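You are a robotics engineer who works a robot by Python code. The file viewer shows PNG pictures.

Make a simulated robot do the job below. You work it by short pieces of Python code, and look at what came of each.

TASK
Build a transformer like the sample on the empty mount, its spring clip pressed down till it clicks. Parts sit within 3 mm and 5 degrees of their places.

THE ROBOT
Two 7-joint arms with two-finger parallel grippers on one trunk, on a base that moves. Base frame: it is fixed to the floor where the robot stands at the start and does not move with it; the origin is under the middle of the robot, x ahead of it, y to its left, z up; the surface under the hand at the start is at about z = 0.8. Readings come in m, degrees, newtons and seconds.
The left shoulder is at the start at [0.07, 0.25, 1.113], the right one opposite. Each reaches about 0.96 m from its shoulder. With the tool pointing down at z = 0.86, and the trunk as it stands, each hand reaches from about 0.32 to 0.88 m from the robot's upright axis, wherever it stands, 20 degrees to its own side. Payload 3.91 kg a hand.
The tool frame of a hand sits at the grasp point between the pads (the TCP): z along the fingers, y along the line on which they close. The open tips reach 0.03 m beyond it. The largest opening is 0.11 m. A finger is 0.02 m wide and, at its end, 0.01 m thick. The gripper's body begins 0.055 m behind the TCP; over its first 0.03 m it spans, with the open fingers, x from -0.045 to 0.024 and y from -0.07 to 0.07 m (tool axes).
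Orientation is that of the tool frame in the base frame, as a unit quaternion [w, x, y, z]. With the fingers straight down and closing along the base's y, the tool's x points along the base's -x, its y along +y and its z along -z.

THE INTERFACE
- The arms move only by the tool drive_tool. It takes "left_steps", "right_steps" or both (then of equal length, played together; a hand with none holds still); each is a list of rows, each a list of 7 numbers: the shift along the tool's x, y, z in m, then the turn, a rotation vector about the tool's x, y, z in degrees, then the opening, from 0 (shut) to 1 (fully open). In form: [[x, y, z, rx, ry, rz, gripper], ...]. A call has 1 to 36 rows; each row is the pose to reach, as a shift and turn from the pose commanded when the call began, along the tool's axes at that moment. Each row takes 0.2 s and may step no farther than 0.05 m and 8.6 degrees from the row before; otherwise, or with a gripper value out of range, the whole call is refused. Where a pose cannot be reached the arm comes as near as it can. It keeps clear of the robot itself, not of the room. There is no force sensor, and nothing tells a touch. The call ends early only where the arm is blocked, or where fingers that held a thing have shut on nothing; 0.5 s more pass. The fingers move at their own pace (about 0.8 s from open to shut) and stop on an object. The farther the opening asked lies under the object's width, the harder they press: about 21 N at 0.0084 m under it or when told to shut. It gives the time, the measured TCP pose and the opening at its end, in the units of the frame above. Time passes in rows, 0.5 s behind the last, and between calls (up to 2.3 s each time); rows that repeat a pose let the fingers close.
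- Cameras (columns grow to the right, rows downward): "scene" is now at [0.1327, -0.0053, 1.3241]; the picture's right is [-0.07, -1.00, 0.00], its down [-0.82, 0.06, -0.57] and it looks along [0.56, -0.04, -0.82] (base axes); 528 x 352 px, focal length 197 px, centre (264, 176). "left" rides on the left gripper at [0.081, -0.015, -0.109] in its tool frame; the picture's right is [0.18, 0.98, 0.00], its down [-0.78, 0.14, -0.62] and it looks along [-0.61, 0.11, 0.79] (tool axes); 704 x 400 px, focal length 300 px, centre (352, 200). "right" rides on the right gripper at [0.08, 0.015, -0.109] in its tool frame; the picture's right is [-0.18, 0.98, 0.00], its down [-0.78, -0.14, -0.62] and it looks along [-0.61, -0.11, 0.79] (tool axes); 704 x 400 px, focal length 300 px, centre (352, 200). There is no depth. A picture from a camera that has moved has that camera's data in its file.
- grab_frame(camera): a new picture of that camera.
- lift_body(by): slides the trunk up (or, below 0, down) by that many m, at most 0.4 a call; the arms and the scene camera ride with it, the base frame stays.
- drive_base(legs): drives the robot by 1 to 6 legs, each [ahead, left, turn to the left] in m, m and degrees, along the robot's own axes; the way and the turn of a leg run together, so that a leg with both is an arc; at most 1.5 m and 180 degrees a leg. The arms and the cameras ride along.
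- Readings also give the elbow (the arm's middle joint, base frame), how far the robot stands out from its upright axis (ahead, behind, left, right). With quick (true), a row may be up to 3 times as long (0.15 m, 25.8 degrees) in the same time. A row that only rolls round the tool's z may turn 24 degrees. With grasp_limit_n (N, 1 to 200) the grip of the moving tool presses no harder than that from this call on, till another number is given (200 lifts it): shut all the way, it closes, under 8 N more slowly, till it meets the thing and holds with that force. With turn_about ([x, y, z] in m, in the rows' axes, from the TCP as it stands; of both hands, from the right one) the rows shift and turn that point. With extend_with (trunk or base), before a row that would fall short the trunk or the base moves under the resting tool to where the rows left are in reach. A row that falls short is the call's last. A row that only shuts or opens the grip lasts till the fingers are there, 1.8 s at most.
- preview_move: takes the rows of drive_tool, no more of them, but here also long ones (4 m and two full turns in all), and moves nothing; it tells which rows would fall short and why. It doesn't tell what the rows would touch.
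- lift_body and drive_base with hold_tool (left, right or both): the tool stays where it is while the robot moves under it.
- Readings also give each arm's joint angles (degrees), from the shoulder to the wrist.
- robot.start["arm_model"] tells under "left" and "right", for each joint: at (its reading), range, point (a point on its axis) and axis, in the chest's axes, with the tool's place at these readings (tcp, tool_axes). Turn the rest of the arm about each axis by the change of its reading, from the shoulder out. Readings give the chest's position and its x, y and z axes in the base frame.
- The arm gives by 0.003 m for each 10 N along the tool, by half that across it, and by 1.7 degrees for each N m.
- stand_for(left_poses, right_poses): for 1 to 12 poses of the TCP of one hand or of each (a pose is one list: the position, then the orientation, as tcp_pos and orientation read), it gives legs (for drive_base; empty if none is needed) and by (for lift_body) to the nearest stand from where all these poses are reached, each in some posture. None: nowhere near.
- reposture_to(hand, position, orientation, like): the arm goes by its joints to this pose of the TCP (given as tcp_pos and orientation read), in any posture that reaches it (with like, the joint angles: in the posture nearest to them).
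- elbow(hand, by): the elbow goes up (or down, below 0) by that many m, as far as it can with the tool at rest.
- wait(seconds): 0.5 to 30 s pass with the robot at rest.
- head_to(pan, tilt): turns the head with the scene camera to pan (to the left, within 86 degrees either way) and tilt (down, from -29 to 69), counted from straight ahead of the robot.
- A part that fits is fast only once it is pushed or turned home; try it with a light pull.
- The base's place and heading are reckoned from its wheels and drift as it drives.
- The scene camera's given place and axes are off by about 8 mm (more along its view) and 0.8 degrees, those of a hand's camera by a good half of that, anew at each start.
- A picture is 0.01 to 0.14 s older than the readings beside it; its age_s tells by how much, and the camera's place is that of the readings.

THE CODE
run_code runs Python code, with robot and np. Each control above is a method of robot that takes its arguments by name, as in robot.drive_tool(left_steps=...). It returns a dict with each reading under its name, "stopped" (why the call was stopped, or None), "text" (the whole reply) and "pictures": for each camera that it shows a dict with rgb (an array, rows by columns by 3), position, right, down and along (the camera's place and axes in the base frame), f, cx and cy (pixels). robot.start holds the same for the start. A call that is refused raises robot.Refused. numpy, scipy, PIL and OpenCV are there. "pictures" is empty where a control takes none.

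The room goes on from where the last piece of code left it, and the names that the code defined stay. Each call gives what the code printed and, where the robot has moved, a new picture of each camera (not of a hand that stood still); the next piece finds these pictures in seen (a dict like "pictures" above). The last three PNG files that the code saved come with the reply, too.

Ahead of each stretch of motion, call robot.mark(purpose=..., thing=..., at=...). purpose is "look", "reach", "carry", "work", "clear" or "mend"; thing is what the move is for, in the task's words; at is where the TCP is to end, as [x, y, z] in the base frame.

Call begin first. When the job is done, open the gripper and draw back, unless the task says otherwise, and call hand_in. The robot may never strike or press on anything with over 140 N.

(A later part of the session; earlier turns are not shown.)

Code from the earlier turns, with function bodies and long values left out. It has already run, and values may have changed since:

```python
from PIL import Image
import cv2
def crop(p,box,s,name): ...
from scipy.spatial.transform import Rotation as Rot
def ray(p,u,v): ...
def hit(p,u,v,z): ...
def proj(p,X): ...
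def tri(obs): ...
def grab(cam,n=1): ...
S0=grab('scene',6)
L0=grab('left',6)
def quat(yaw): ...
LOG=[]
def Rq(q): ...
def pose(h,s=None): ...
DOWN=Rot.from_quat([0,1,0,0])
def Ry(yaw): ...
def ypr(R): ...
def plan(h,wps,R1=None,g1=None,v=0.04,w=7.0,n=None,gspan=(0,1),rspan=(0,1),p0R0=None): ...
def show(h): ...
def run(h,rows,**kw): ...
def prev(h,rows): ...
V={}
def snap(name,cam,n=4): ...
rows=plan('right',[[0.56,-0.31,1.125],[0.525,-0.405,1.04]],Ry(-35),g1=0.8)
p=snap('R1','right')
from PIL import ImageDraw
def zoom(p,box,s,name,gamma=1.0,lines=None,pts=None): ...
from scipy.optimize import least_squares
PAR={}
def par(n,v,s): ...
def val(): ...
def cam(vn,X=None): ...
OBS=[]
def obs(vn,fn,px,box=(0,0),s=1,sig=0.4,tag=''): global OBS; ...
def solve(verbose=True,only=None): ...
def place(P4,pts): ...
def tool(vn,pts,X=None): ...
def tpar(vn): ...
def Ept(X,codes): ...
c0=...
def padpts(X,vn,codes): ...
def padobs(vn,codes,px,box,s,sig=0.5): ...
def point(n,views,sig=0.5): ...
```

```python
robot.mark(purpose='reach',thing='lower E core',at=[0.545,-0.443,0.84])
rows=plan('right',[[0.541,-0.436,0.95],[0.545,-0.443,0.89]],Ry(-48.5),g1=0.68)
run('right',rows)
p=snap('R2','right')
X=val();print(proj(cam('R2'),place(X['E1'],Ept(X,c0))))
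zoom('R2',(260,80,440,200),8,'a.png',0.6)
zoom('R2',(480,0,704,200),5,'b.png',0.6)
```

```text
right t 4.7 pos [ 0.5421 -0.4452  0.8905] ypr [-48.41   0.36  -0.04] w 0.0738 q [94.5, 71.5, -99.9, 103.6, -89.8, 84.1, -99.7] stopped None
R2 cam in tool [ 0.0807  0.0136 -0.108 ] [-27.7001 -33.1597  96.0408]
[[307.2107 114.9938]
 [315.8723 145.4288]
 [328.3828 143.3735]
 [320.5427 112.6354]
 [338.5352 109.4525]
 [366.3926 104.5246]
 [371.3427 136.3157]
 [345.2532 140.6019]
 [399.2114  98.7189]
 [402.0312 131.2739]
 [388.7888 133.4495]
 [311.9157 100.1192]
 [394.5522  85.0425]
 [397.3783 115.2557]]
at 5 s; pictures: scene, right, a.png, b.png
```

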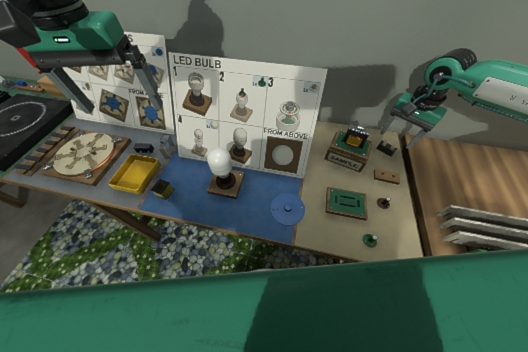

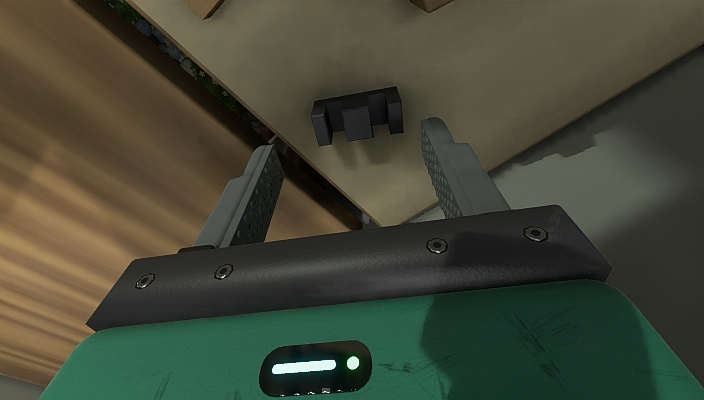

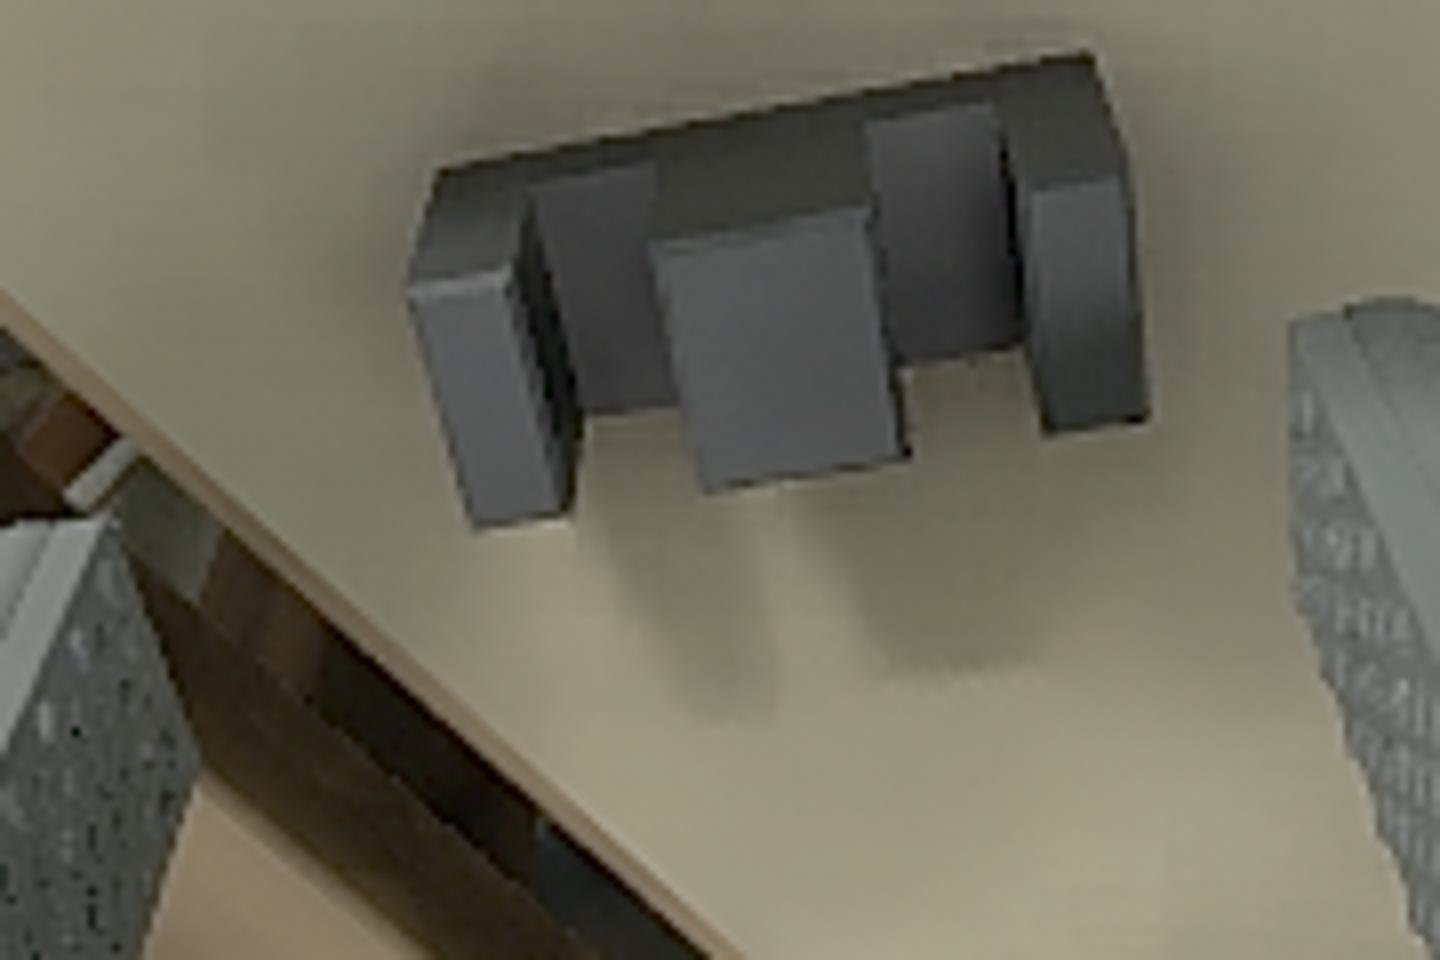

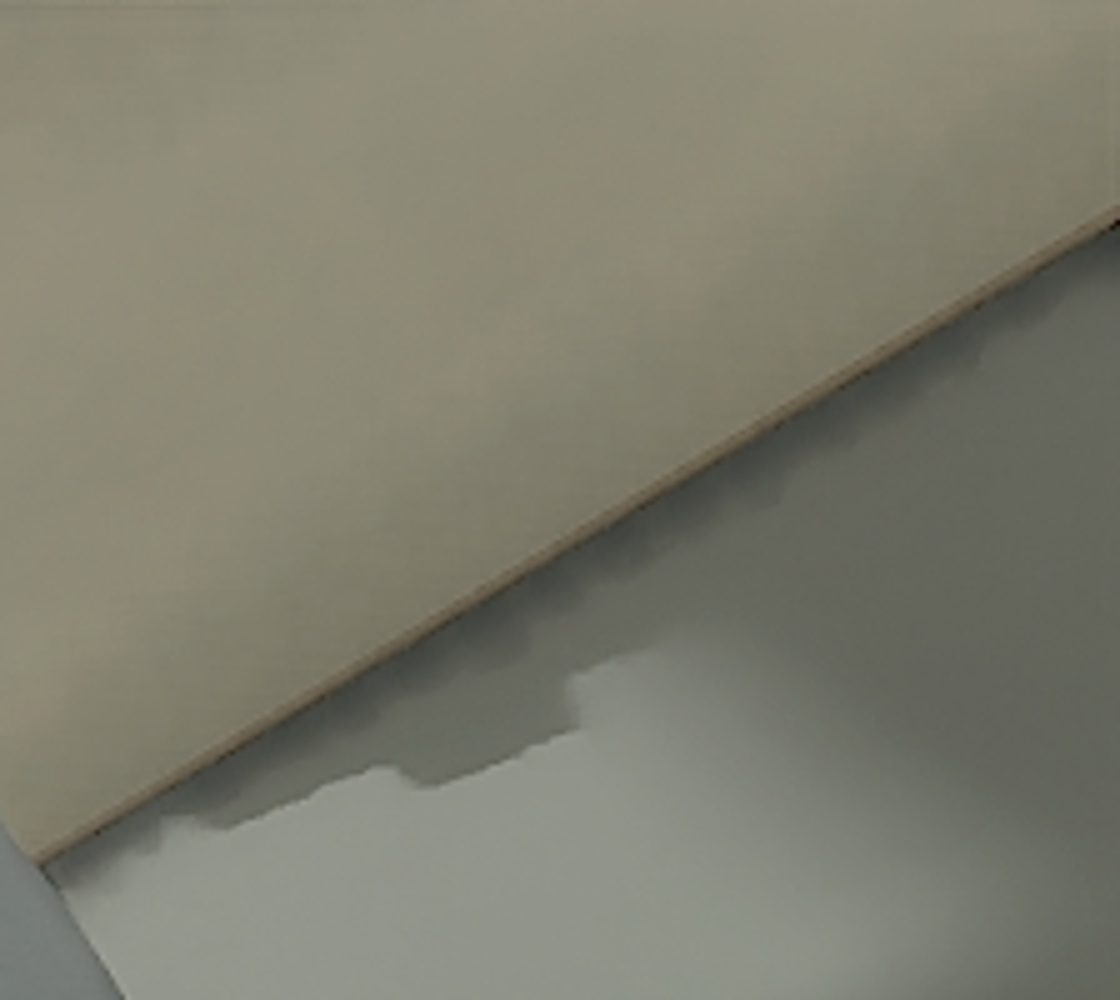

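```python
obs('R2',lambda X:place(X['E1'],Ept(X,c0[:-1])),[(406,285),(472,533),(572,517),(512,267),(652,240),(872,205),(912,460),(703,495),(1130,170),(1152,420),(1043,438),(437,170),(1095,50)],(260,80),8,tag='E1')
padobs('R2',[(1,-1),(-1,-1),(1,1),(-1,1)],[(110,515),(203,768),(1290,322),(1290,590)],(260,80),8)
solve()
for r in [robot.start]+LOG: print(r['left_tcp_pos'],r['left_orientation'],r['chest position'],r['robot x, y, heading'],r['left_joint angles'])
l=grab('left');s=grab('scene')
print(L0['position'],l['position'],L0['along'],l['along']);print(S0['position'],V['S1']['position'],s['position'],S0['along'],s['along'])
print(LOG[-1]['text']); print({k:v['position'] for k,v in LOG[-1]['pictures'].items()},V['R2']['position'],seen['right']['position'],grab('right')['position'])
```

```text
c_right [ 0.0031  0.0038  0.0038 -0.5281 -0.1494  0.1296] +- [0.0005 0.0012 0.0022 0.1508 0.1516 0.1223]
c_left [-0.  0.  0.  0.  0.  0.] +- [0.003 0.003 0.005 0.4   0.4   0.4  ]
c_scene [-0.0025  0.0039  0.0055 -0.6181 -0.4216  0.1997] +- [0.0045 0.0052 0.0086 0.5108 0.4291 0.5398]
f_right [ 0.9995 -0.    ] +- [0.0029 0.002 ]
f_left [1. 0.] +- [0.003 0.002]
f_scene [1.0003 0.    ] +- [0.003 0.002]
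Ed [0.0548 0.0208 0.025  0.0167 0.0083] +- [0.0004 0.0002 0.0005 0.0002 0.0002]
E1 [  0.5477  -0.4443   0.7993 -48.6175] +- [0.0006 0.001  0.0029 0.2102]
pad [0.0093 0.0299 0.0002] +- [0.0002 0.0018 0.0004]
p_tabc [ 0.6335 -0.529   0.8007] +- [0.0017 0.0028 0.0045]
p_ss1 [ 0.536  -0.3529  0.8642] +- [0.0008 0.0008 0.0029]
p_ss2 [ 0.5811 -0.282   0.8641] +- [0.001  0.0008 0.0029]
[('R0', 'E1', 0.26), ('R1', 'E1', 0.28), ('R1', 'pad', 0.73), ('R0', 'tabc', 0.28), ('R1', 'tabc', 0.29), ('S0', 'tabc', 0.06), ('R0', 'ss1', 0.29), ('R1', 'ss1', 0.24), ('S0', 'ss1', 0.09), ('R0', 'ss2', 0.26), ('R1', 'ss2', 0.19), ('S0', 'ss2', 0.04), ('R2', 'E1', 0.3), ('R2', 'pad', 0.56)]
[0.4466, 0.2282, 1.124] [-0.002, 0.0, 1.0, 0.0] [0.0041, 0.0006, 1.1139] [-0.0015, 0.002, 0.2] [96.3, 49.6, -62.8, 119.3, 110.6, -115.2, 75.4]
[0.4474, 0.2253, 1.1256] [-0.002, 0.0, 1.0, 0.0] [0.0033, -0.0007, 1.1137] [-0.0015, 0.002, 0.2] [96.2, 49.6, -62.9, 119.2, 110.5, -115.2, 75.2]
[0.4471, 0.2253, 1.1257] [-0.002, 0.0, 1.0, 0.0] [0.0032, -0.0004, 1.1129] [-0.0015, 0.002, 0.2] [96.3, 49.5, -62.8, 119.1, 110.6, -115.2, 75.2]
[0.3667 0.211  1.2354] [0.366  0.2126 1.2343] [ 0.6048  0.1094 -0.7889] [ 0.6046  0.1089 -0.789 ]
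[ 0.1327 -0.0053  1.3241] [ 0.132  -0.0064  1.3247] [ 0.1318 -0.0065  1.3238] [ 0.5637 -0.0413 -0.825 ] [ 0.5643 -0.0405 -0.8246]
time_s: 4.7
left_tcp_pos: [0.4471, 0.2253, 1.1257]
left_orientation: [-0.002, 0.0, 1.0, 0.0]
left_gripper_width: 0.1102
left_joint angles: [96.3, 49.5, -62.8, 119.1, 110.6, -115.2, 75.2]
left_elbow: [0.3375, 0.5451, 1.1505]
right_tcp_pos: [0.5421, -0.4452, 0.8905]
right_orientation: [-0.003, 0.41, 0.912, 0.001]
right_gripper_width: 0.0738
right_joint angles: [94.5, 71.5, -99.9, 103.6, -89.8, 84.1, -99.7]
right_elbow: [0.217, -0.624, 1.1228]
right joints allow a turn about the tool's z of: [270.0, -70.0]
trunk travel left (down, up): [-0.548, 0.392]
robot x, y, heading: [-0.0015, 0.002, 0.2]
stands out: [0.599, 0.29, 0.622, 0.698]
chest position: [0.0032, -0.0004, 1.1129]
chest axes: [[1.0, 0.0, -0.0033], [0.0, 1.0, 0.0006], [0.0033, -0.0006, 1.0]]
head pan, tilt: [-4.1, 55.4]
{} [ 0.4992 -0.3763  0.999 ] [ 0.4992 -0.3763  0.999 ] [ 0.4992 -0.3763  0.999 ]
at 5 s; pictures: none, as the robot has not moved
```

```python
MOUNT={'right':(np.array([0.0805,0.0137,-0.109]),Rot.from_rotvec([-27.67,-33.14,96.10],degrees=True)),
       'left':(np.array([0.081,-0.0148,-0.1095]),Rot.from_rotvec([-31.638,-26.533,76.47],degrees=True))}
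def prep(vn):
    p=V[vn]
    if 'T0' not in p and p['cam']!='scene':
        t,Rm=MOUNT[p['cam']]; R=Rot.from_matrix(np.c_[p['right'],p['down'],p['along']])*Rm.inv()
        R=Rot.concatenate([R,R,p['R']]).mean()
        p['T0']=(0.5*(p['tcp']+p['position']-R.apply(t)),R.as_matrix())
def rv(a): return cv2.Rodrigues(np.radians(np.asarray(a,float)))[0]
def tpose(vn,X=None):
    X=X or val(); prep(vn); p,R=V[vn]['T0']; e=X.get('v_'+vn,np.zeros(6)); return p+e[:3],R@rv(e[3:])
MM={k:v[1].as_matrix() for k,v in MOUNT.items()}
def cam(vn,X=None):
    X=X or val(); p=V[vn]; c=X['c_'+p['cam']]
    if p['cam']=='scene':
        c=c+X.get('v_'+vn,np.zeros(6)); Rc=np.c_[p['right'],p['down'],p['along']]; pos=p['position']
    else:
        t,R=tpose(vn,X); Rc=R@MM[p['cam']]; pos=t+R@MOUNT[p['cam']][0]
    R=Rc@rv(c[3:]); q=dict(p); q.update(position=pos+Rc@c[:3],right=R[:,0],down=R[:,1],along=R[:,2],f=p['f']*X['f_'+p['cam']][0]); return q
def tool(vn,pts,X=None):
    t,R=tpose(vn,X); return np.array(pts,float)@R.T+t
def place(P4,pts): return np.array(pts,float)@rv([0,0,P4[3]]).T+P4[:3]
def tpar(vn): pass
for k in list(PAR):
    if k.startswith('t_'): del PAR[k]
    if k.startswith('v_'): par(k,np.zeros(6),[.0006]*3+[.08]*3)
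def obs(vn,fn,px,box=(0,0),s=1,sig=0.4,tag=''):
    global OBS
    OBS=[o for o in OBS if not(o[0]==vn and o[4]==tag)]
    if 'v_'+vn not in PAR: par('v_'+vn,np.zeros(6),[.0006]*3+[.08]*3)
    OBS.append((vn,fn,np.array(px,float).reshape(-1,2)/s+np.array(box[:2]),sig,tag))
for c in('right','left','scene'): par('f_'+c,[1.],[0.002])
solve()
t,R=tpose('R2'); E=val()['E1']; tgt=E[:3]+[0,0,0.041]; d=tgt-t; print(t,tgt,d)
assert np.abs(d[:2]).max()<0.008
p0,_=pose('right')
robot.mark(purpose='reach',thing='lower E core',at=tgt.round(4).tolist())
rows=plan('right',[p0+d*[0.9,0.9,0.5],p0+d],Ry(E[3]),v=0.018)
rows=np.vstack([rows,np.r_[rows[-1,:6],0.35]])
run('right',rows)
snap('R3','right');zoom('R3',(260,80,440,220),8,'a.png',0.6)
```

```text
c_right [ 0.003   0.0041  0.003  -0.3829 -0.1112  0.018 ] +- [0.0005 0.0012 0.0022 0.1999 0.1788 0.114 ]
c_left [-0. -0. -0. -0. -0.  0.] +- [0.003 0.003 0.005 0.4   0.4   0.4  ]
c_scene [-0.0019  0.0037  0.0056 -0.6333 -0.4277  0.1574] +- [0.0045 0.0052 0.0086 0.5126 0.4294 0.5396]
f_right [0.9998] +- [0.002]
f_left [1.] +- [0.002]
f_scene [1.0001] +- [0.002]
Ed [0.0546 0.0207 0.025  0.0166 0.0083] +- [0.0004 0.0002 0.0005 0.0002 0.0002]
E1 [  0.5468  -0.4434   0.801  -48.4897] +- [0.0009 0.0012 0.003  0.2133]
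pad [0.0094 0.03   0.0005] +- [0.0002 0.0018 0.0005]
p_tabc [ 0.6325 -0.5277  0.8021] +- [0.0018 0.0029 0.0045]
p_ss1 [ 0.5351 -0.3524  0.8656] +- [0.0009 0.001  0.003 ]
p_ss2 [ 0.58   -0.2817  0.8651] +- [0.0011 0.0009 0.003 ]
[('R0', 'E1', 0.26), ('R1', 'E1', 0.28), ('R1', 'pad', 0.87), ('R0', 'tabc', 0.23), ('R1', 'tabc', 0.23), ('S0', 'tabc', 0.01), ('R0', 'ss1', 0.22), ('R1', 'ss1', 0.18), ('S0', 'ss1', 0.06), ('R0', 'ss2', 0.17), ('R1', 'ss2', 0.14), ('S0', 'ss2', 0.07), ('R2', 'E1', 0.31), ('R2', 'pad', 0.65)]
[ 0.5416 -0.4452  0.89  ] [ 0.5468 -0.4434  0.842 ] [ 0.0052  0.0018 -0.048 ]
right t 6.3 pos [ 0.5483 -0.4426  0.8424] ypr [-48.93  -0.2   -0.16] w 0.0379 q [89.7, 69.5, -101.2, 101.6, -92.8, 78.8, -98.7] stopped None
R3 cam in tool [ 0.0798  0.0139 -0.1083] [-27.5195 -33.1381  96.1263]
at 6 s; pictures: scene, right, a.png
```

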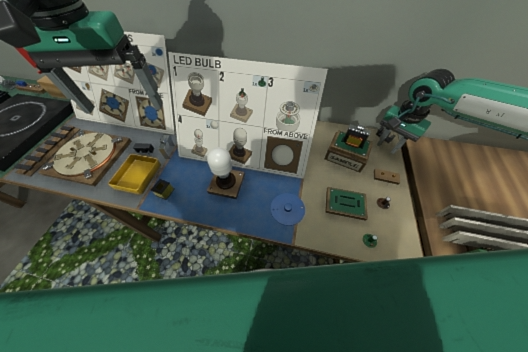

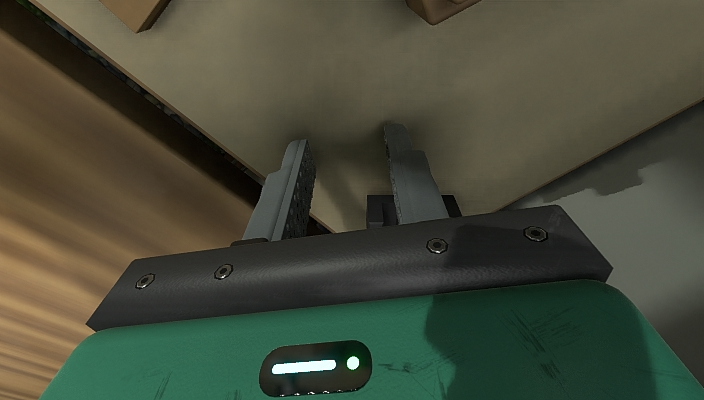

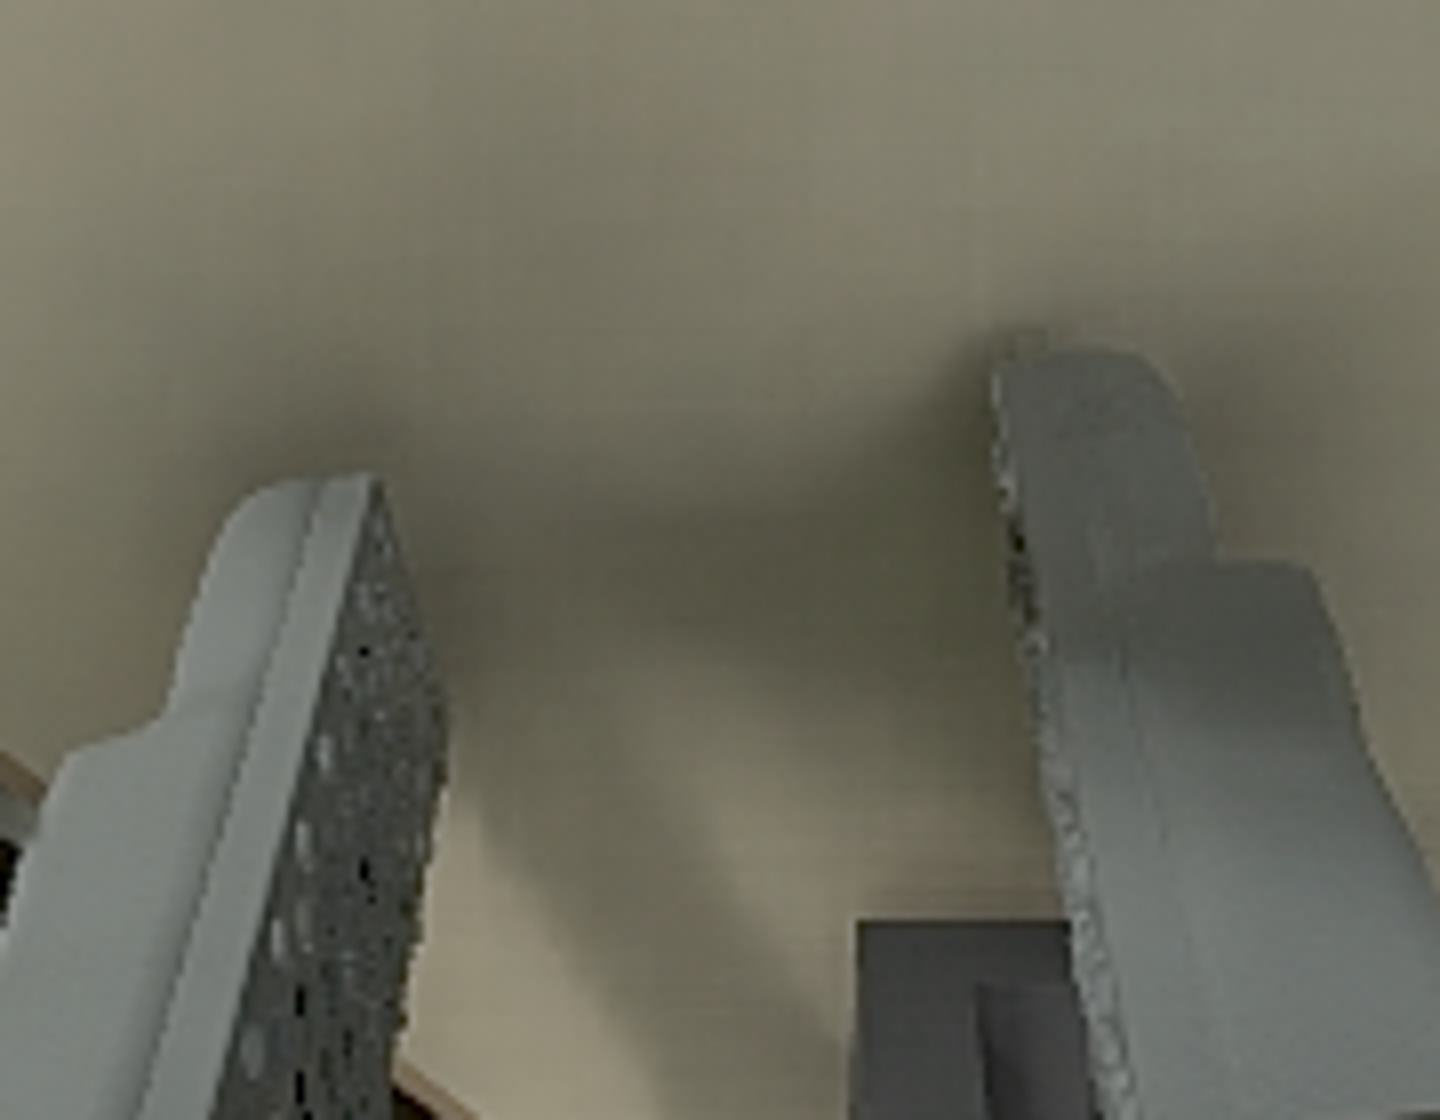

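```python
snap('S3','scene',8)
zoom('S3',(360,100,440,170),14,'a.png',0.7)
zoom('R3',(340,170,490,240),9,'b.png',0.55)
c=cam('R3')
for z in (0.8217,0.826):
    print([hit(c,u,v,z) for u,v in [(367,195),(453,194.5)]])
print(rows);print(LOG[-1]['text'])
```

```text
[array([ 0.5687, -0.4572,  0.8217]), array([ 0.6084, -0.433 ,  0.8217])]
[array([ 0.5667, -0.4545,  0.826 ]), array([ 0.6052, -0.431 ,  0.826 ])]
[[-0.0011  0.0025  0.0096 -0.0075 -0.0732  0.0154  0.68  ]
 [-0.002   0.0046  0.0237 -0.0183 -0.1803  0.038   0.68  ]
 [-0.0023  0.005   0.038  -0.0292 -0.2873  0.0606  0.68  ]
 [-0.0024  0.0051  0.048  -0.0367 -0.3605  0.076   0.68  ]
 [-0.0024  0.0051  0.048  -0.0367 -0.3605  0.076   0.35  ]]
time_s: 6.3
left_tcp_pos: [0.4473, 0.2253, 1.1256]
left_orientation: [-0.002, 0.0, 1.0, 0.0]
left_gripper_width: 0.1102
left_joint angles: [96.3, 49.5, -62.8, 119.1, 110.6, -115.2, 75.2]
left_elbow: [0.3375, 0.5451, 1.1505]
right_tcp_pos: [0.5483, -0.4426, 0.8424]
right_orientation: [0.001, 0.414, 0.91, -0.002]
right_gripper_width: 0.0379
right_joint angles: [89.7, 69.5, -101.2, 101.6, -92.8, 78.8, -98.7]
right_elbow: [0.2273, -0.6195, 1.1087]
right joints allow a turn about the tool's z of: [270.0, -70.0]
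trunk travel left (down, up): [-0.548, 0.392]
robot x, y, heading: [-0.0015, 0.002, 0.2]
stands out: [0.607, 0.29, 0.622, 0.693]
chest position: [0.0034, -0.0003, 1.1129]
chest axes: [[1.0, 0.0, -0.0034], [0.0, 1.0, 0.0006], [0.0034, -0.0006, 1.0]]
head pan, tilt: [-4.1, 55.4]
at 6 s; pictures: a.png, b.png
```

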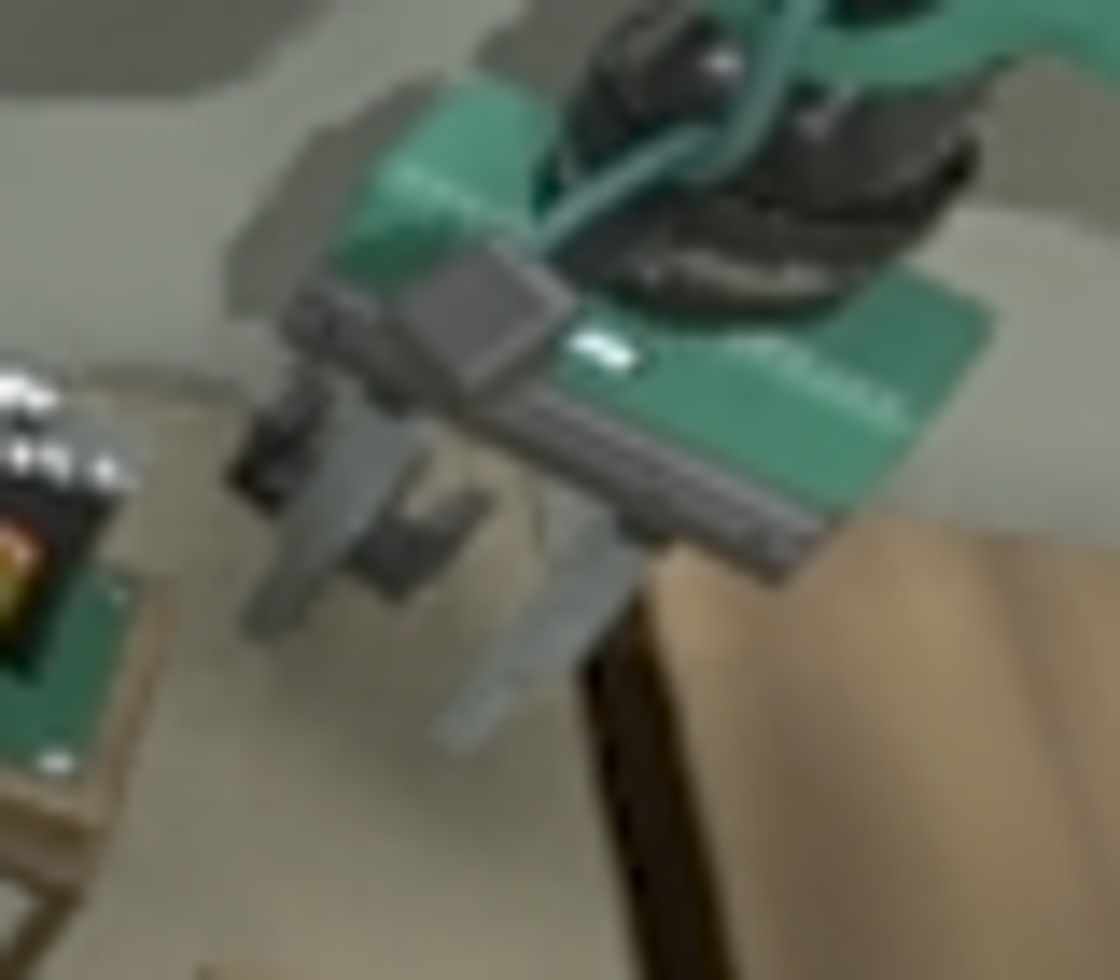

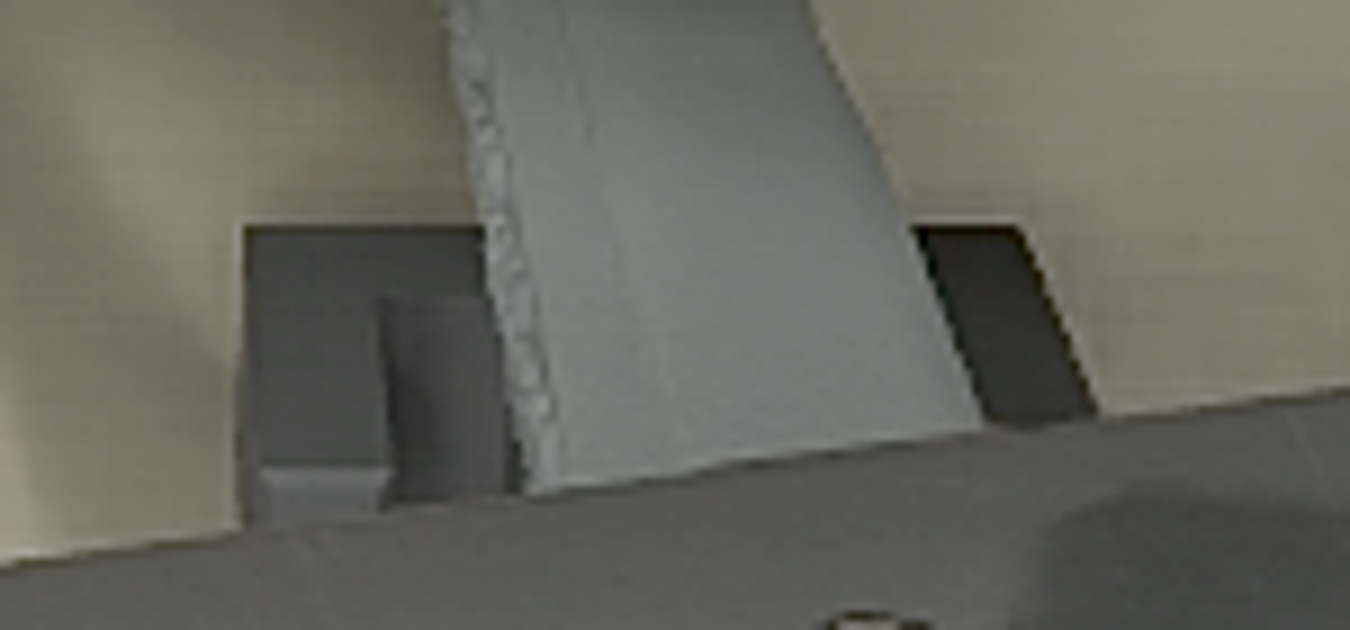

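```python
par('E1b',[.605,-.465,-58],[.02,.02,10])
E1b=lambda X:np.array([X['E1b'][0],X['E1b'][1],X['E1'][2],X['E1b'][2]])
obs('R3',lambda X:place(E1b(X),Ept(X,[(-1,-3,0),(-1,3,0),(-1,-2,1)])),[(245,226),(1021,225),(394,462)],(340,170),9,tag='E1')
padobs('R3',[(1,-1),(-1,-1),(1,1)],[(381,473),(452,718),(990,368)],(260,80),8)
solve()
X=val();print(E1b(X))
zoom('S3',(360,100,440,170),14,'a.png',0.7,pts=proj(cam('S3'),place(E1b(X),Ept(X,c0))))
# wall distance
print(X['p_tabc'], (X['p_tabc']-E1b(X)[:3])@[0.956,-0.294,0])
```

```text
c_right [ 0.0027  0.0041  0.0025 -0.3912 -0.0238  0.0421] +- [0.0005 0.0012 0.0018 0.1946 0.1604 0.1095]
c_left [ 0.  0. -0. -0. -0.  0.] +- [0.003 0.003 0.005 0.4   0.4   0.4  ]
c_scene [-0.002   0.0037  0.0055 -0.6309 -0.4516  0.1791] +- [0.0045 0.0052 0.0086 0.5112 0.4296 0.5401]
f_right [0.9998] +- [0.002]
f_left [1.] +- [0.002]
f_scene [1.0001] +- [0.002]
Ed [0.0548 0.0208 0.0249 0.0167 0.0083] +- [0.0004 0.0002 0.0004 0.0002 0.0001]
E1 [  0.547   -0.4435   0.8005 -48.4763] +- [0.0007 0.0009 0.0025 0.2093]
pad [0.0094 0.0301 0.0006] +- [0.0001 0.0018 0.0003]
p_tabc [ 0.6329 -0.5279  0.8014] +- [0.0017 0.0028 0.0043]
p_ss1 [ 0.5351 -0.3522  0.8654] +- [0.0007 0.0008 0.0026]
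p_ss2 [ 0.58   -0.2814  0.8652] +- [0.0009 0.0007 0.0026]
E1b [  0.6073  -0.4656 -59.1989] +- [0.0011 0.0012 0.4901]
[('R0', 'E1', 0.27), ('R1', 'E1', 0.28), ('R1', 'pad', 0.86), ('R0', 'tabc', 0.28), ('R1', 'tabc', 0.27), ('S0', 'tabc', 0.01), ('R0', 'ss1', 0.25), ('R1', 'ss1', 0.2), ('S0', 'ss1', 0.05), ('R0', 'ss2', 0.19), ('R1', 'ss2', 0.15), ('S0', 'ss2', 0.05), ('R2', 'E1', 0.3), ('R2', 'pad', 0.64), ('R3', 'E1', 0.2), ('R3', 'pad', 0.18)]
[  0.6073  -0.4656   0.8005 -59.1989]
[ 0.6329 -0.5279  0.8014] 0.04282850591924943
at 6 s; pictures: a.png
```

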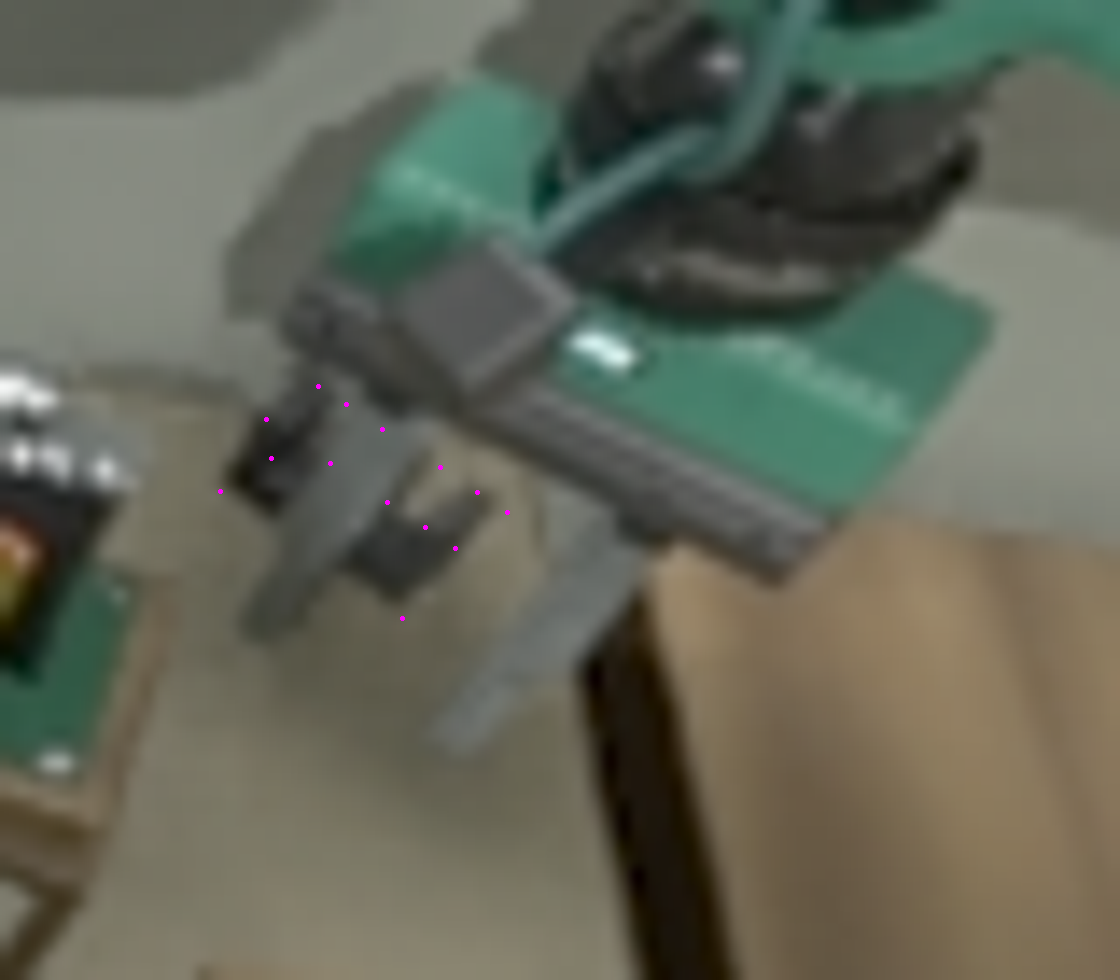

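```python
def enh(vn,box,s,name,lo=20,hi=150):
    p=dict(V[vn]); p['rgb']=np.clip((p['rgb'].astype(float)-lo)/(hi-lo)*255,0,255).astype(np.uint8); return zoom(p,box,s,name)
a=hit(cam('R0'),133,106,0.8005);b=hit(cam('R0'),343,129,0.8005); e=(b-a)/np.linalg.norm(b-a); nrm=np.array([e[1],-e[0],0]); print(a,b,e,np.degrees(np.arctan2(nrm[1],nrm[0])))
print([(hit(cam('R2'),u,v,0.8005)-a)@nrm for u,v in[(488,172.6),(703,44)]])
def rect(vn,O,ex,ey,W,H,res):
    c=cam(vn); g=np.stack(np.meshgrid(np.arange(W)*res,np.arange(H)*res),-1); Pw=O+g[...,:1]*ex+g[...,1:]*ey
    uv=proj(c,Pw).astype(np.float32)-0.5; return cv2.remap(V[vn]['rgb'],uv[...,0],uv[...,1],cv2.INTER_CUBIC)
out=[]
for dd in (0.01,0.04,0.08):
    out.append(np.vstack([rect(vn,a+nrm*dd+e*0.35+[0,0,0.08],-e,np.array([0,0,-1.]),450,250,0.001) for vn in('S0','R0','R1','R2','R3')]))
o=np.hstack(out).astype(float); Image.fromarray(np.clip((o-20)*2,0,255).astype(np.uint8)).save('a.png')
```

```text
[ 0.6327 -0.528   0.8005] [ 0.7251 -0.2258  0.8005] [0.2923 0.9563 0.    ] -16.99483049607969
[np.float64(-6.676261410715471e-06), np.float64(0.00013309485949132804)]
at 6 s; pictures: a.png
```

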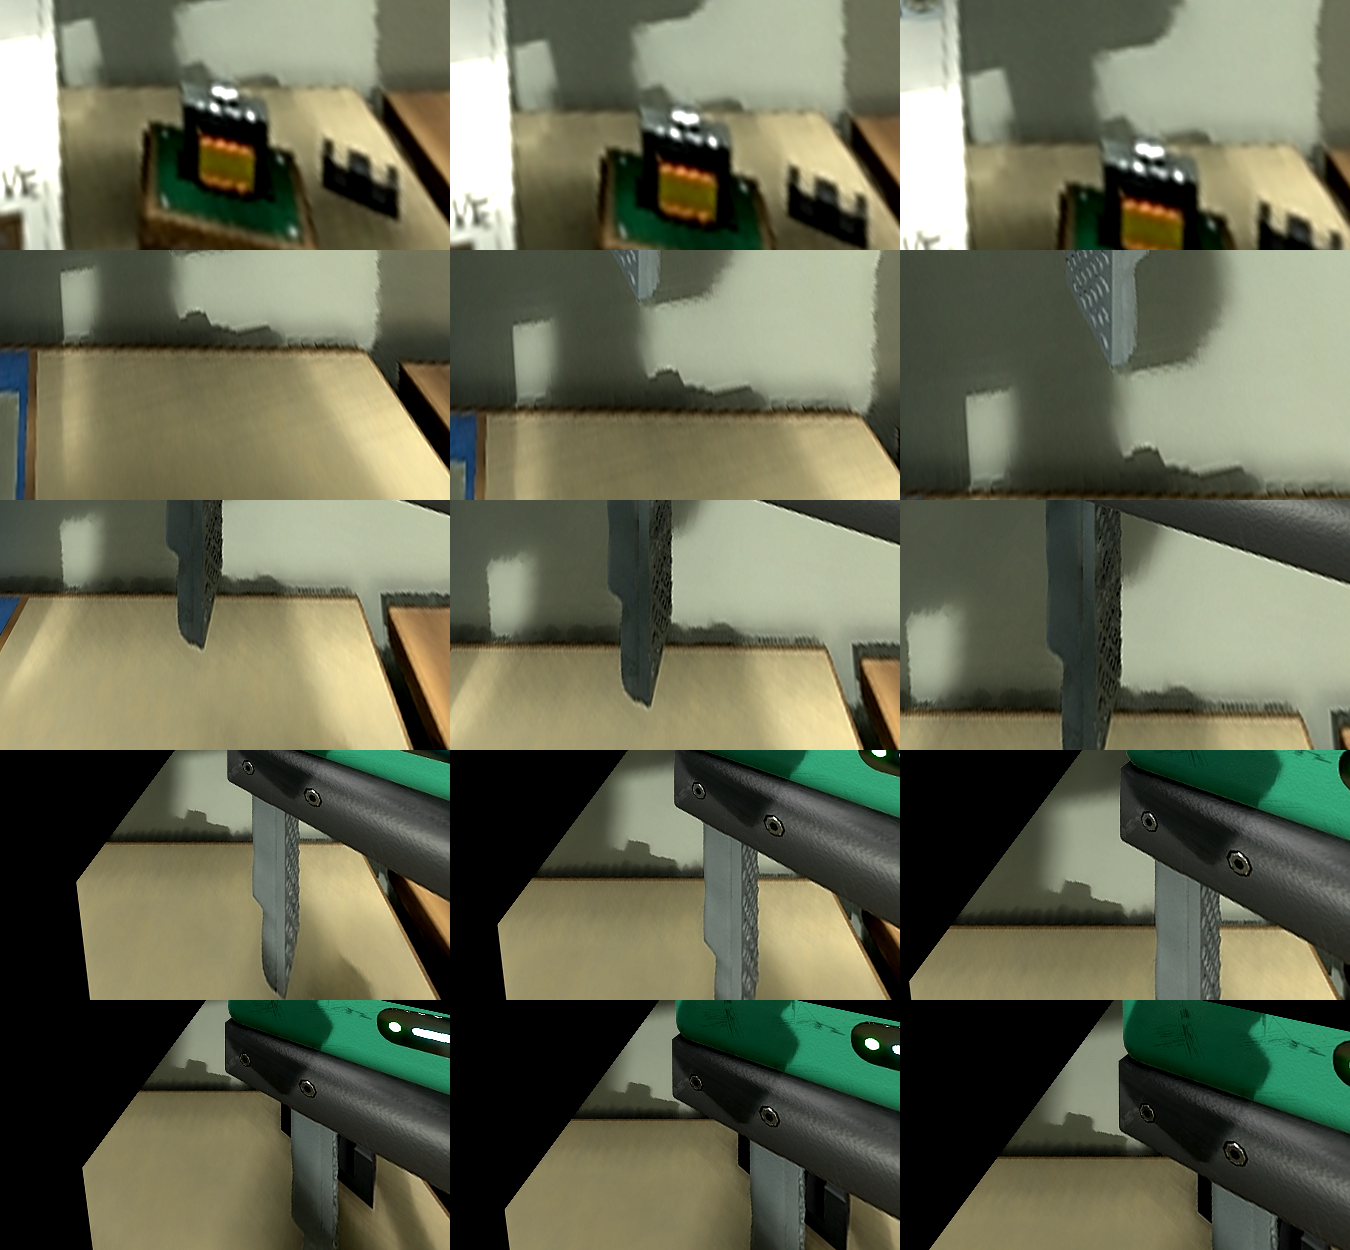

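```python
WALL=a+nrm*0.01
def boxl(lo,hi):
    import itertools
    c=np.array(list(itertools.product(*zip(lo,hi)))); return [c[[i,j]] for i in range(8) for j in range(i) if bin(i^j).count('1')==1]
c=cam('R3');t,R=tpose('R3')
def intool(vn,u,v,ax,valu):
    c=cam(vn);t,R=tpose(vn); o=R.T@(c['position']-t); d=R.T@ray(c,u,v); return o+d*(valu-o[ax])/d[ax]
for uv in [(133,260),(560,205)]: print(intool('R3',*uv,2,-0.055))
for uv in [(87,325),(612,268),(85,332),(612,280),(40,399),(703,398)]: print(intool('R3',*uv,0,0.02))
B=boxl([-.045,-.07,-.085],[.024,.07,-.055])+boxl([.061,-.005,-.129],[.101,.035,-.089])
zoom('S1',(380,0,528,130),8,'a.png',0.7,lines=[proj(cam('S1'),tool('R1',l)) for l in B])
B2=boxl([-.045,-.07,-.085],[.024,.07,-.055])+boxl([.061,-.035,-.129],[.101,.005,-.089])
zoom('S1',(0,0,180,130),7,'b.png',0.7,lines=[proj(cam('S1'),tool('L0',l)) for l in B2])
def Rl(yaw,lean): return Rot.from_euler('ZY',[yaw,-lean],degrees=True)*DOWN
def rel(h,poses,g):
    p0,R0_=pose(h); return np.array([np.r_[R0_.inv().apply(np.array(p)-p0),(R0_.inv()*R).as_rotvec(degrees=True),g] for p,R in poses])
E=E1b(val())
for yaw,lean in [(30.8,35),(22,32)]:
    Rg=Rl(yaw,lean); tg=E[:3]+[0,0,0.018]-Rg.apply([0,0,0.02])
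    print(yaw,lean,Rg.apply([0,0,1]),'wall gap',min(((WALL-(tg+Rg.apply(l)))@nrm).min() for l in B))
    prev('right',rel('right',[([0.54,-0.46,0.90],Rl(-10,15)),(tg+[0,0,0.04],Rg),(tg,Rg)],0.4))
    for y2 in (72.3,-107.7):
        Rm=Rl(y2,lean); tm=np.array([0.373,-0.262,0.835])-Rm.apply([0,0,0.02])
        prev('right',rel('right',[(tg+[0,0,0.04],Rg),([0.45,-0.4,0.93],Rl((yaw+y2)/2,lean)),(tm+[0,0,0.04],Rm),(tm,Rm)],0.4))
```

```text
[ 0.0227 -0.0553 -0.055 ]
[ 0.0225  0.0556 -0.055 ]
[ 0.02   -0.0584 -0.0721]
[ 0.02    0.0572 -0.0718]
[ 0.02   -0.0576 -0.0739]
[ 0.02    0.0556 -0.0744]
[ 0.02   -0.0568 -0.0876]
[ 0.02   0.055 -0.094]
30.8 35 [ 0.4927  0.2937 -0.8192] wall gap 0.004819521263999845
3 right hand would fall short: row 2, 3 (row 2: joint 7 at its end (1 is at the shoulder); short by 0.019 m and 14.0 degrees; another posture of the arm reaches the last pose; with extend_with the robot looks for a place from which the rows are in reach)
4 right hand would fall short: row 1, 2, 3, 4 (row 1: joint 7 at its end (1 is at the shoulder); short by 0.01 m and 14.0 degrees; another posture of the arm reaches the last pose; with extend_with the robot looks for a place from which the rows are in reach)
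4 right hand would fall short: row 1, 2 (row 1: joint 7 at its end (1 is at the shoulder); short by 0.01 m and 14.0 degrees; another posture of the arm reaches the last pose; with extend_with the robot looks for a place from which the rows are in reach)
22 32 [ 0.4913  0.1985 -0.848 ] wall gap 0.009717659685595086
3 right hand would fall short: row 2, 3 (row 2: joint 7 at its end (1 is at the shoulder); short by 0.006 m and 3.0 degrees; another posture of the arm reaches the last pose; with extend_with the robot looks for a place from which the rows are in reach)
4 right hand would fall short: row 1, 2, 3, 4 (row 1: joint 7 at its end (1 is at the shoulder); short by 0.002 m and 3.0 degrees; another posture of the arm reaches the last pose; with extend_with the robot looks for a place from which the rows are in reach)
4 right hand would fall short: row 1 (row 1: joint 7 at its end (1 is at the shoulder); short by 0.002 m and 3.0 degrees; another posture of the arm reaches the last pose; with extend_with the robot looks for a place from which the rows are in reach)
at 6 s; pictures: scene, a.png, b.png
```

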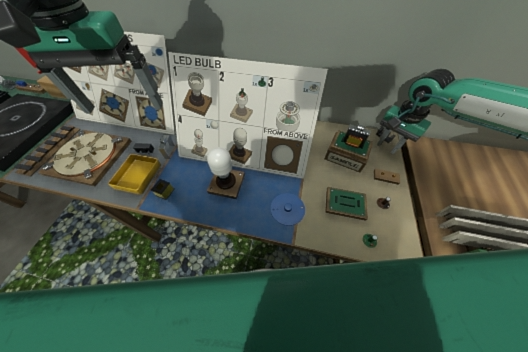

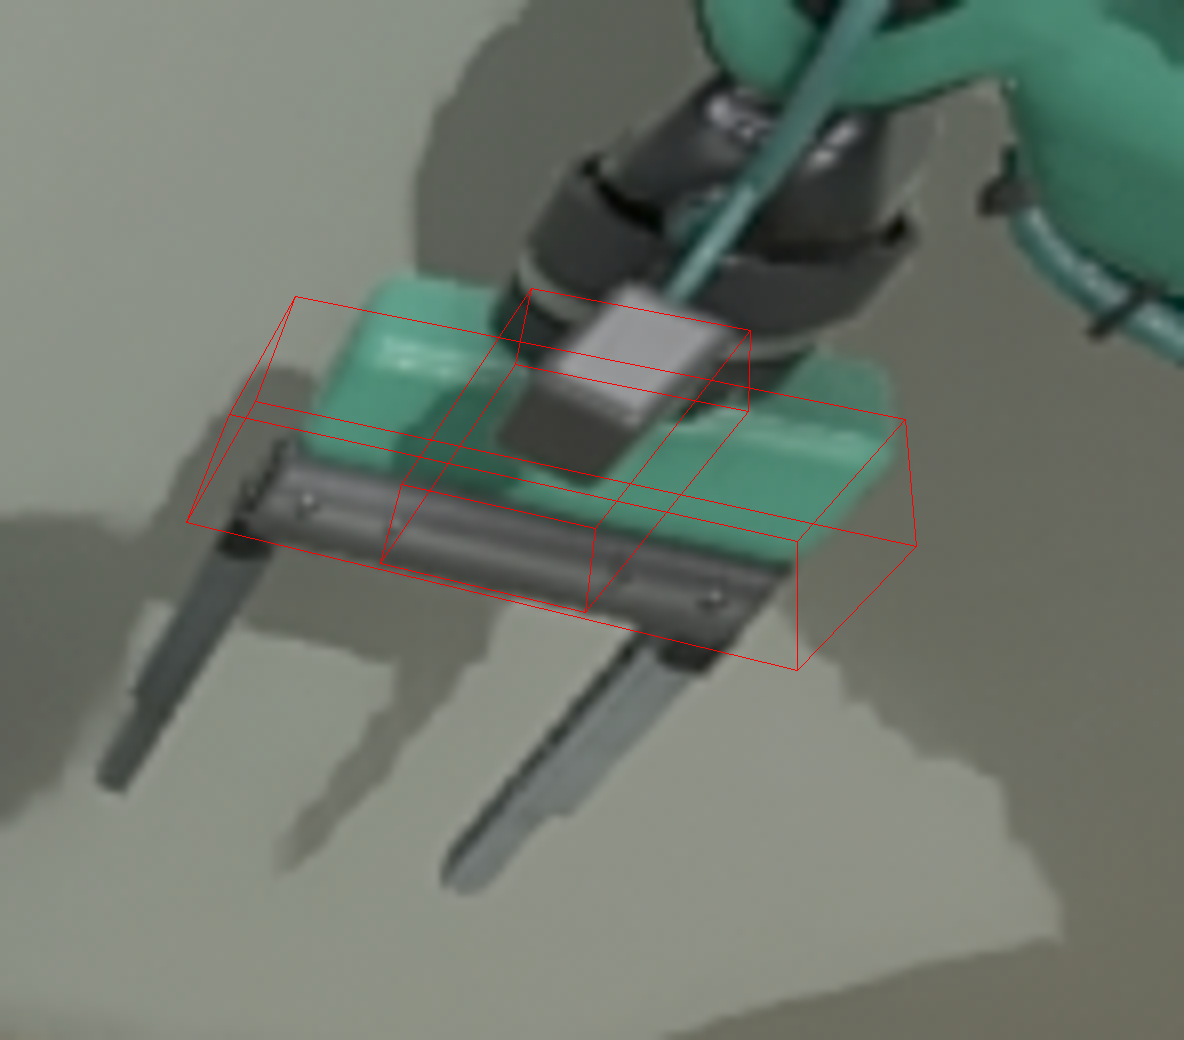

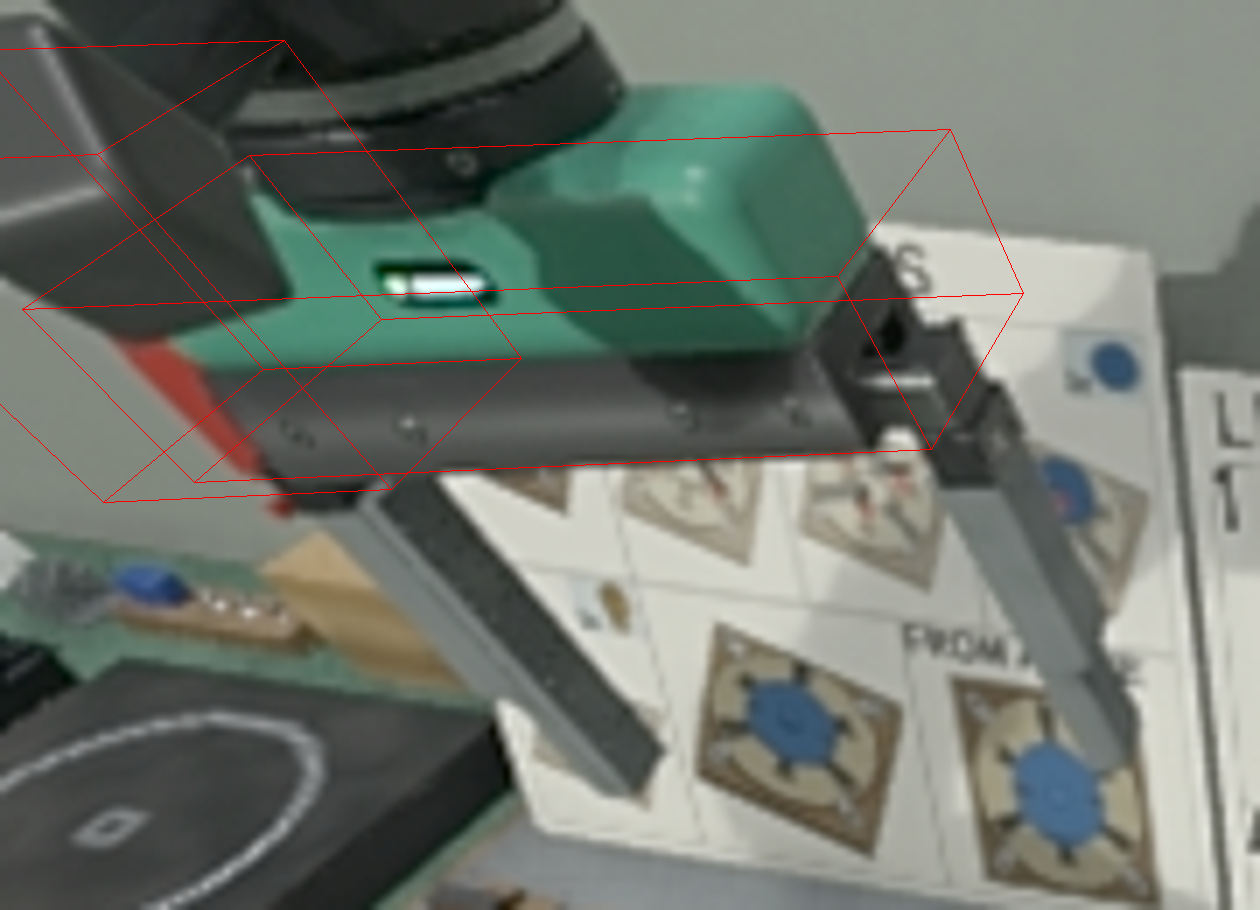

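```python
HB=np.vstack(boxl([-.045,-.057,-.085],[.024,.057,-.055])+boxl([-.01,-.048,-.055],[.01,.048,.03])+boxl([-.04,-.057,-.14],[.04,.057,-.085]))
LEAN=17
Rg=Rl(E[3],LEAN); tg=E[:3]+[0,0,0.019]-Rg.apply([0,0,0.024])
print(tg,'wall gap (worst-case box)',((WALL-(tg+Rg.apply(HB)))@nrm).min(),'cam',tg+Rg.apply(MOUNT['right'][0]))
pre=tg-Rg.apply([0,0,0.03])
Rm=Rl(-17.7,LEAN); tm=np.array([0.373,-0.262,0.835])-Rm.apply([0,0,0.024])
prev('right',rel('right',[(pre,Rg),(tg,Rg),(tg+[-0.01,0,0.06],Rg),([0.46,-0.38,0.93],Rl(-40,LEAN)),(tm+[0,0,0.04],Rm),(tm,Rm)],0.6))
rows=plan('right',[[0.566,-0.447,0.872],pre],Rg,g1=0.64,v=0.02,w=5)
p0,R0_=pose('right')
for r in rows:
    t=p0+R0_.apply(r[:3]);R=R0_*Rot.from_rotvec(r[3:6],degrees=True); print(t+R.apply([0,0,.03]),t+R.apply([0,r[6]*.055+.005,.03]),t+R.apply(MOUNT['right'][0]),((WALL-(t+R.apply(HB)))@nrm).min().round(3))
```

```text
[ 0.6037 -0.4596  0.8424] wall gap (worst-case box) -0.0005232591695864694 cam [ 0.5597 -0.3591  0.9231]
6 right hand would fall short: row 5, 6 (row 5: joint 4 at its end (1 is at the shoulder); short by 0.05 m and 7.0 degrees; the last pose is in reach with the trunk moved by 0.1 m; with extend_with the robot looks for a place from which the rows are in reach)
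[ 0.5528 -0.4451  0.8254] [ 0.5733 -0.4281  0.8253] [ 0.5085 -0.3687  0.9603] 0.045
[ 0.562  -0.4486  0.8395] [ 0.5861 -0.4303  0.8392] [ 0.5158 -0.3635  0.9683] 0.039
[ 0.575  -0.4528  0.8425] [ 0.6031 -0.4334  0.8423] [ 0.5274 -0.3582  0.9641] 0.029
[ 0.591  -0.4568  0.8427] [ 0.6229 -0.4366  0.8425] [ 0.5426 -0.3541  0.9571] 0.016
[ 0.6037 -0.4596  0.8424] [ 0.6382 -0.439   0.8424] [ 0.5552 -0.3515  0.9518] 0.006
at 6 s; pictures: scene
```

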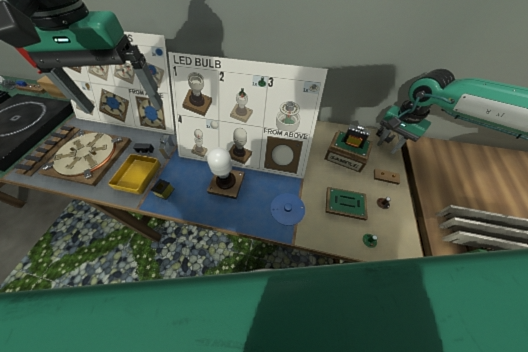

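```python
robot.mark(purpose='mend',thing='lower E core',at=tg.round(4).tolist())
run('right',rows)
snap('R4','right');snap('S4','scene')
X=val()
zoom('R4',(260,80,440,200),8,'a.png',0.6,pts=proj(cam('R4'),place(E1b(X),Ept(X,c0))))
zoom('S4',(320,80,440,170),10,'b.png',0.7)
```

```text
right t 7.8 pos [ 0.6002 -0.4513  0.8712] ypr [-59.02 -16.93   0.2 ] w 0.0699 q [93.5, 64.2, -103.0, 100.3, -107.5, 81.4, -82.3] stopped None
R4 cam in tool [ 0.0798  0.0143 -0.1092] [-27.7424 -33.003   96.2287]
at 8 s; pictures: scene, right, a.png, b.png
```

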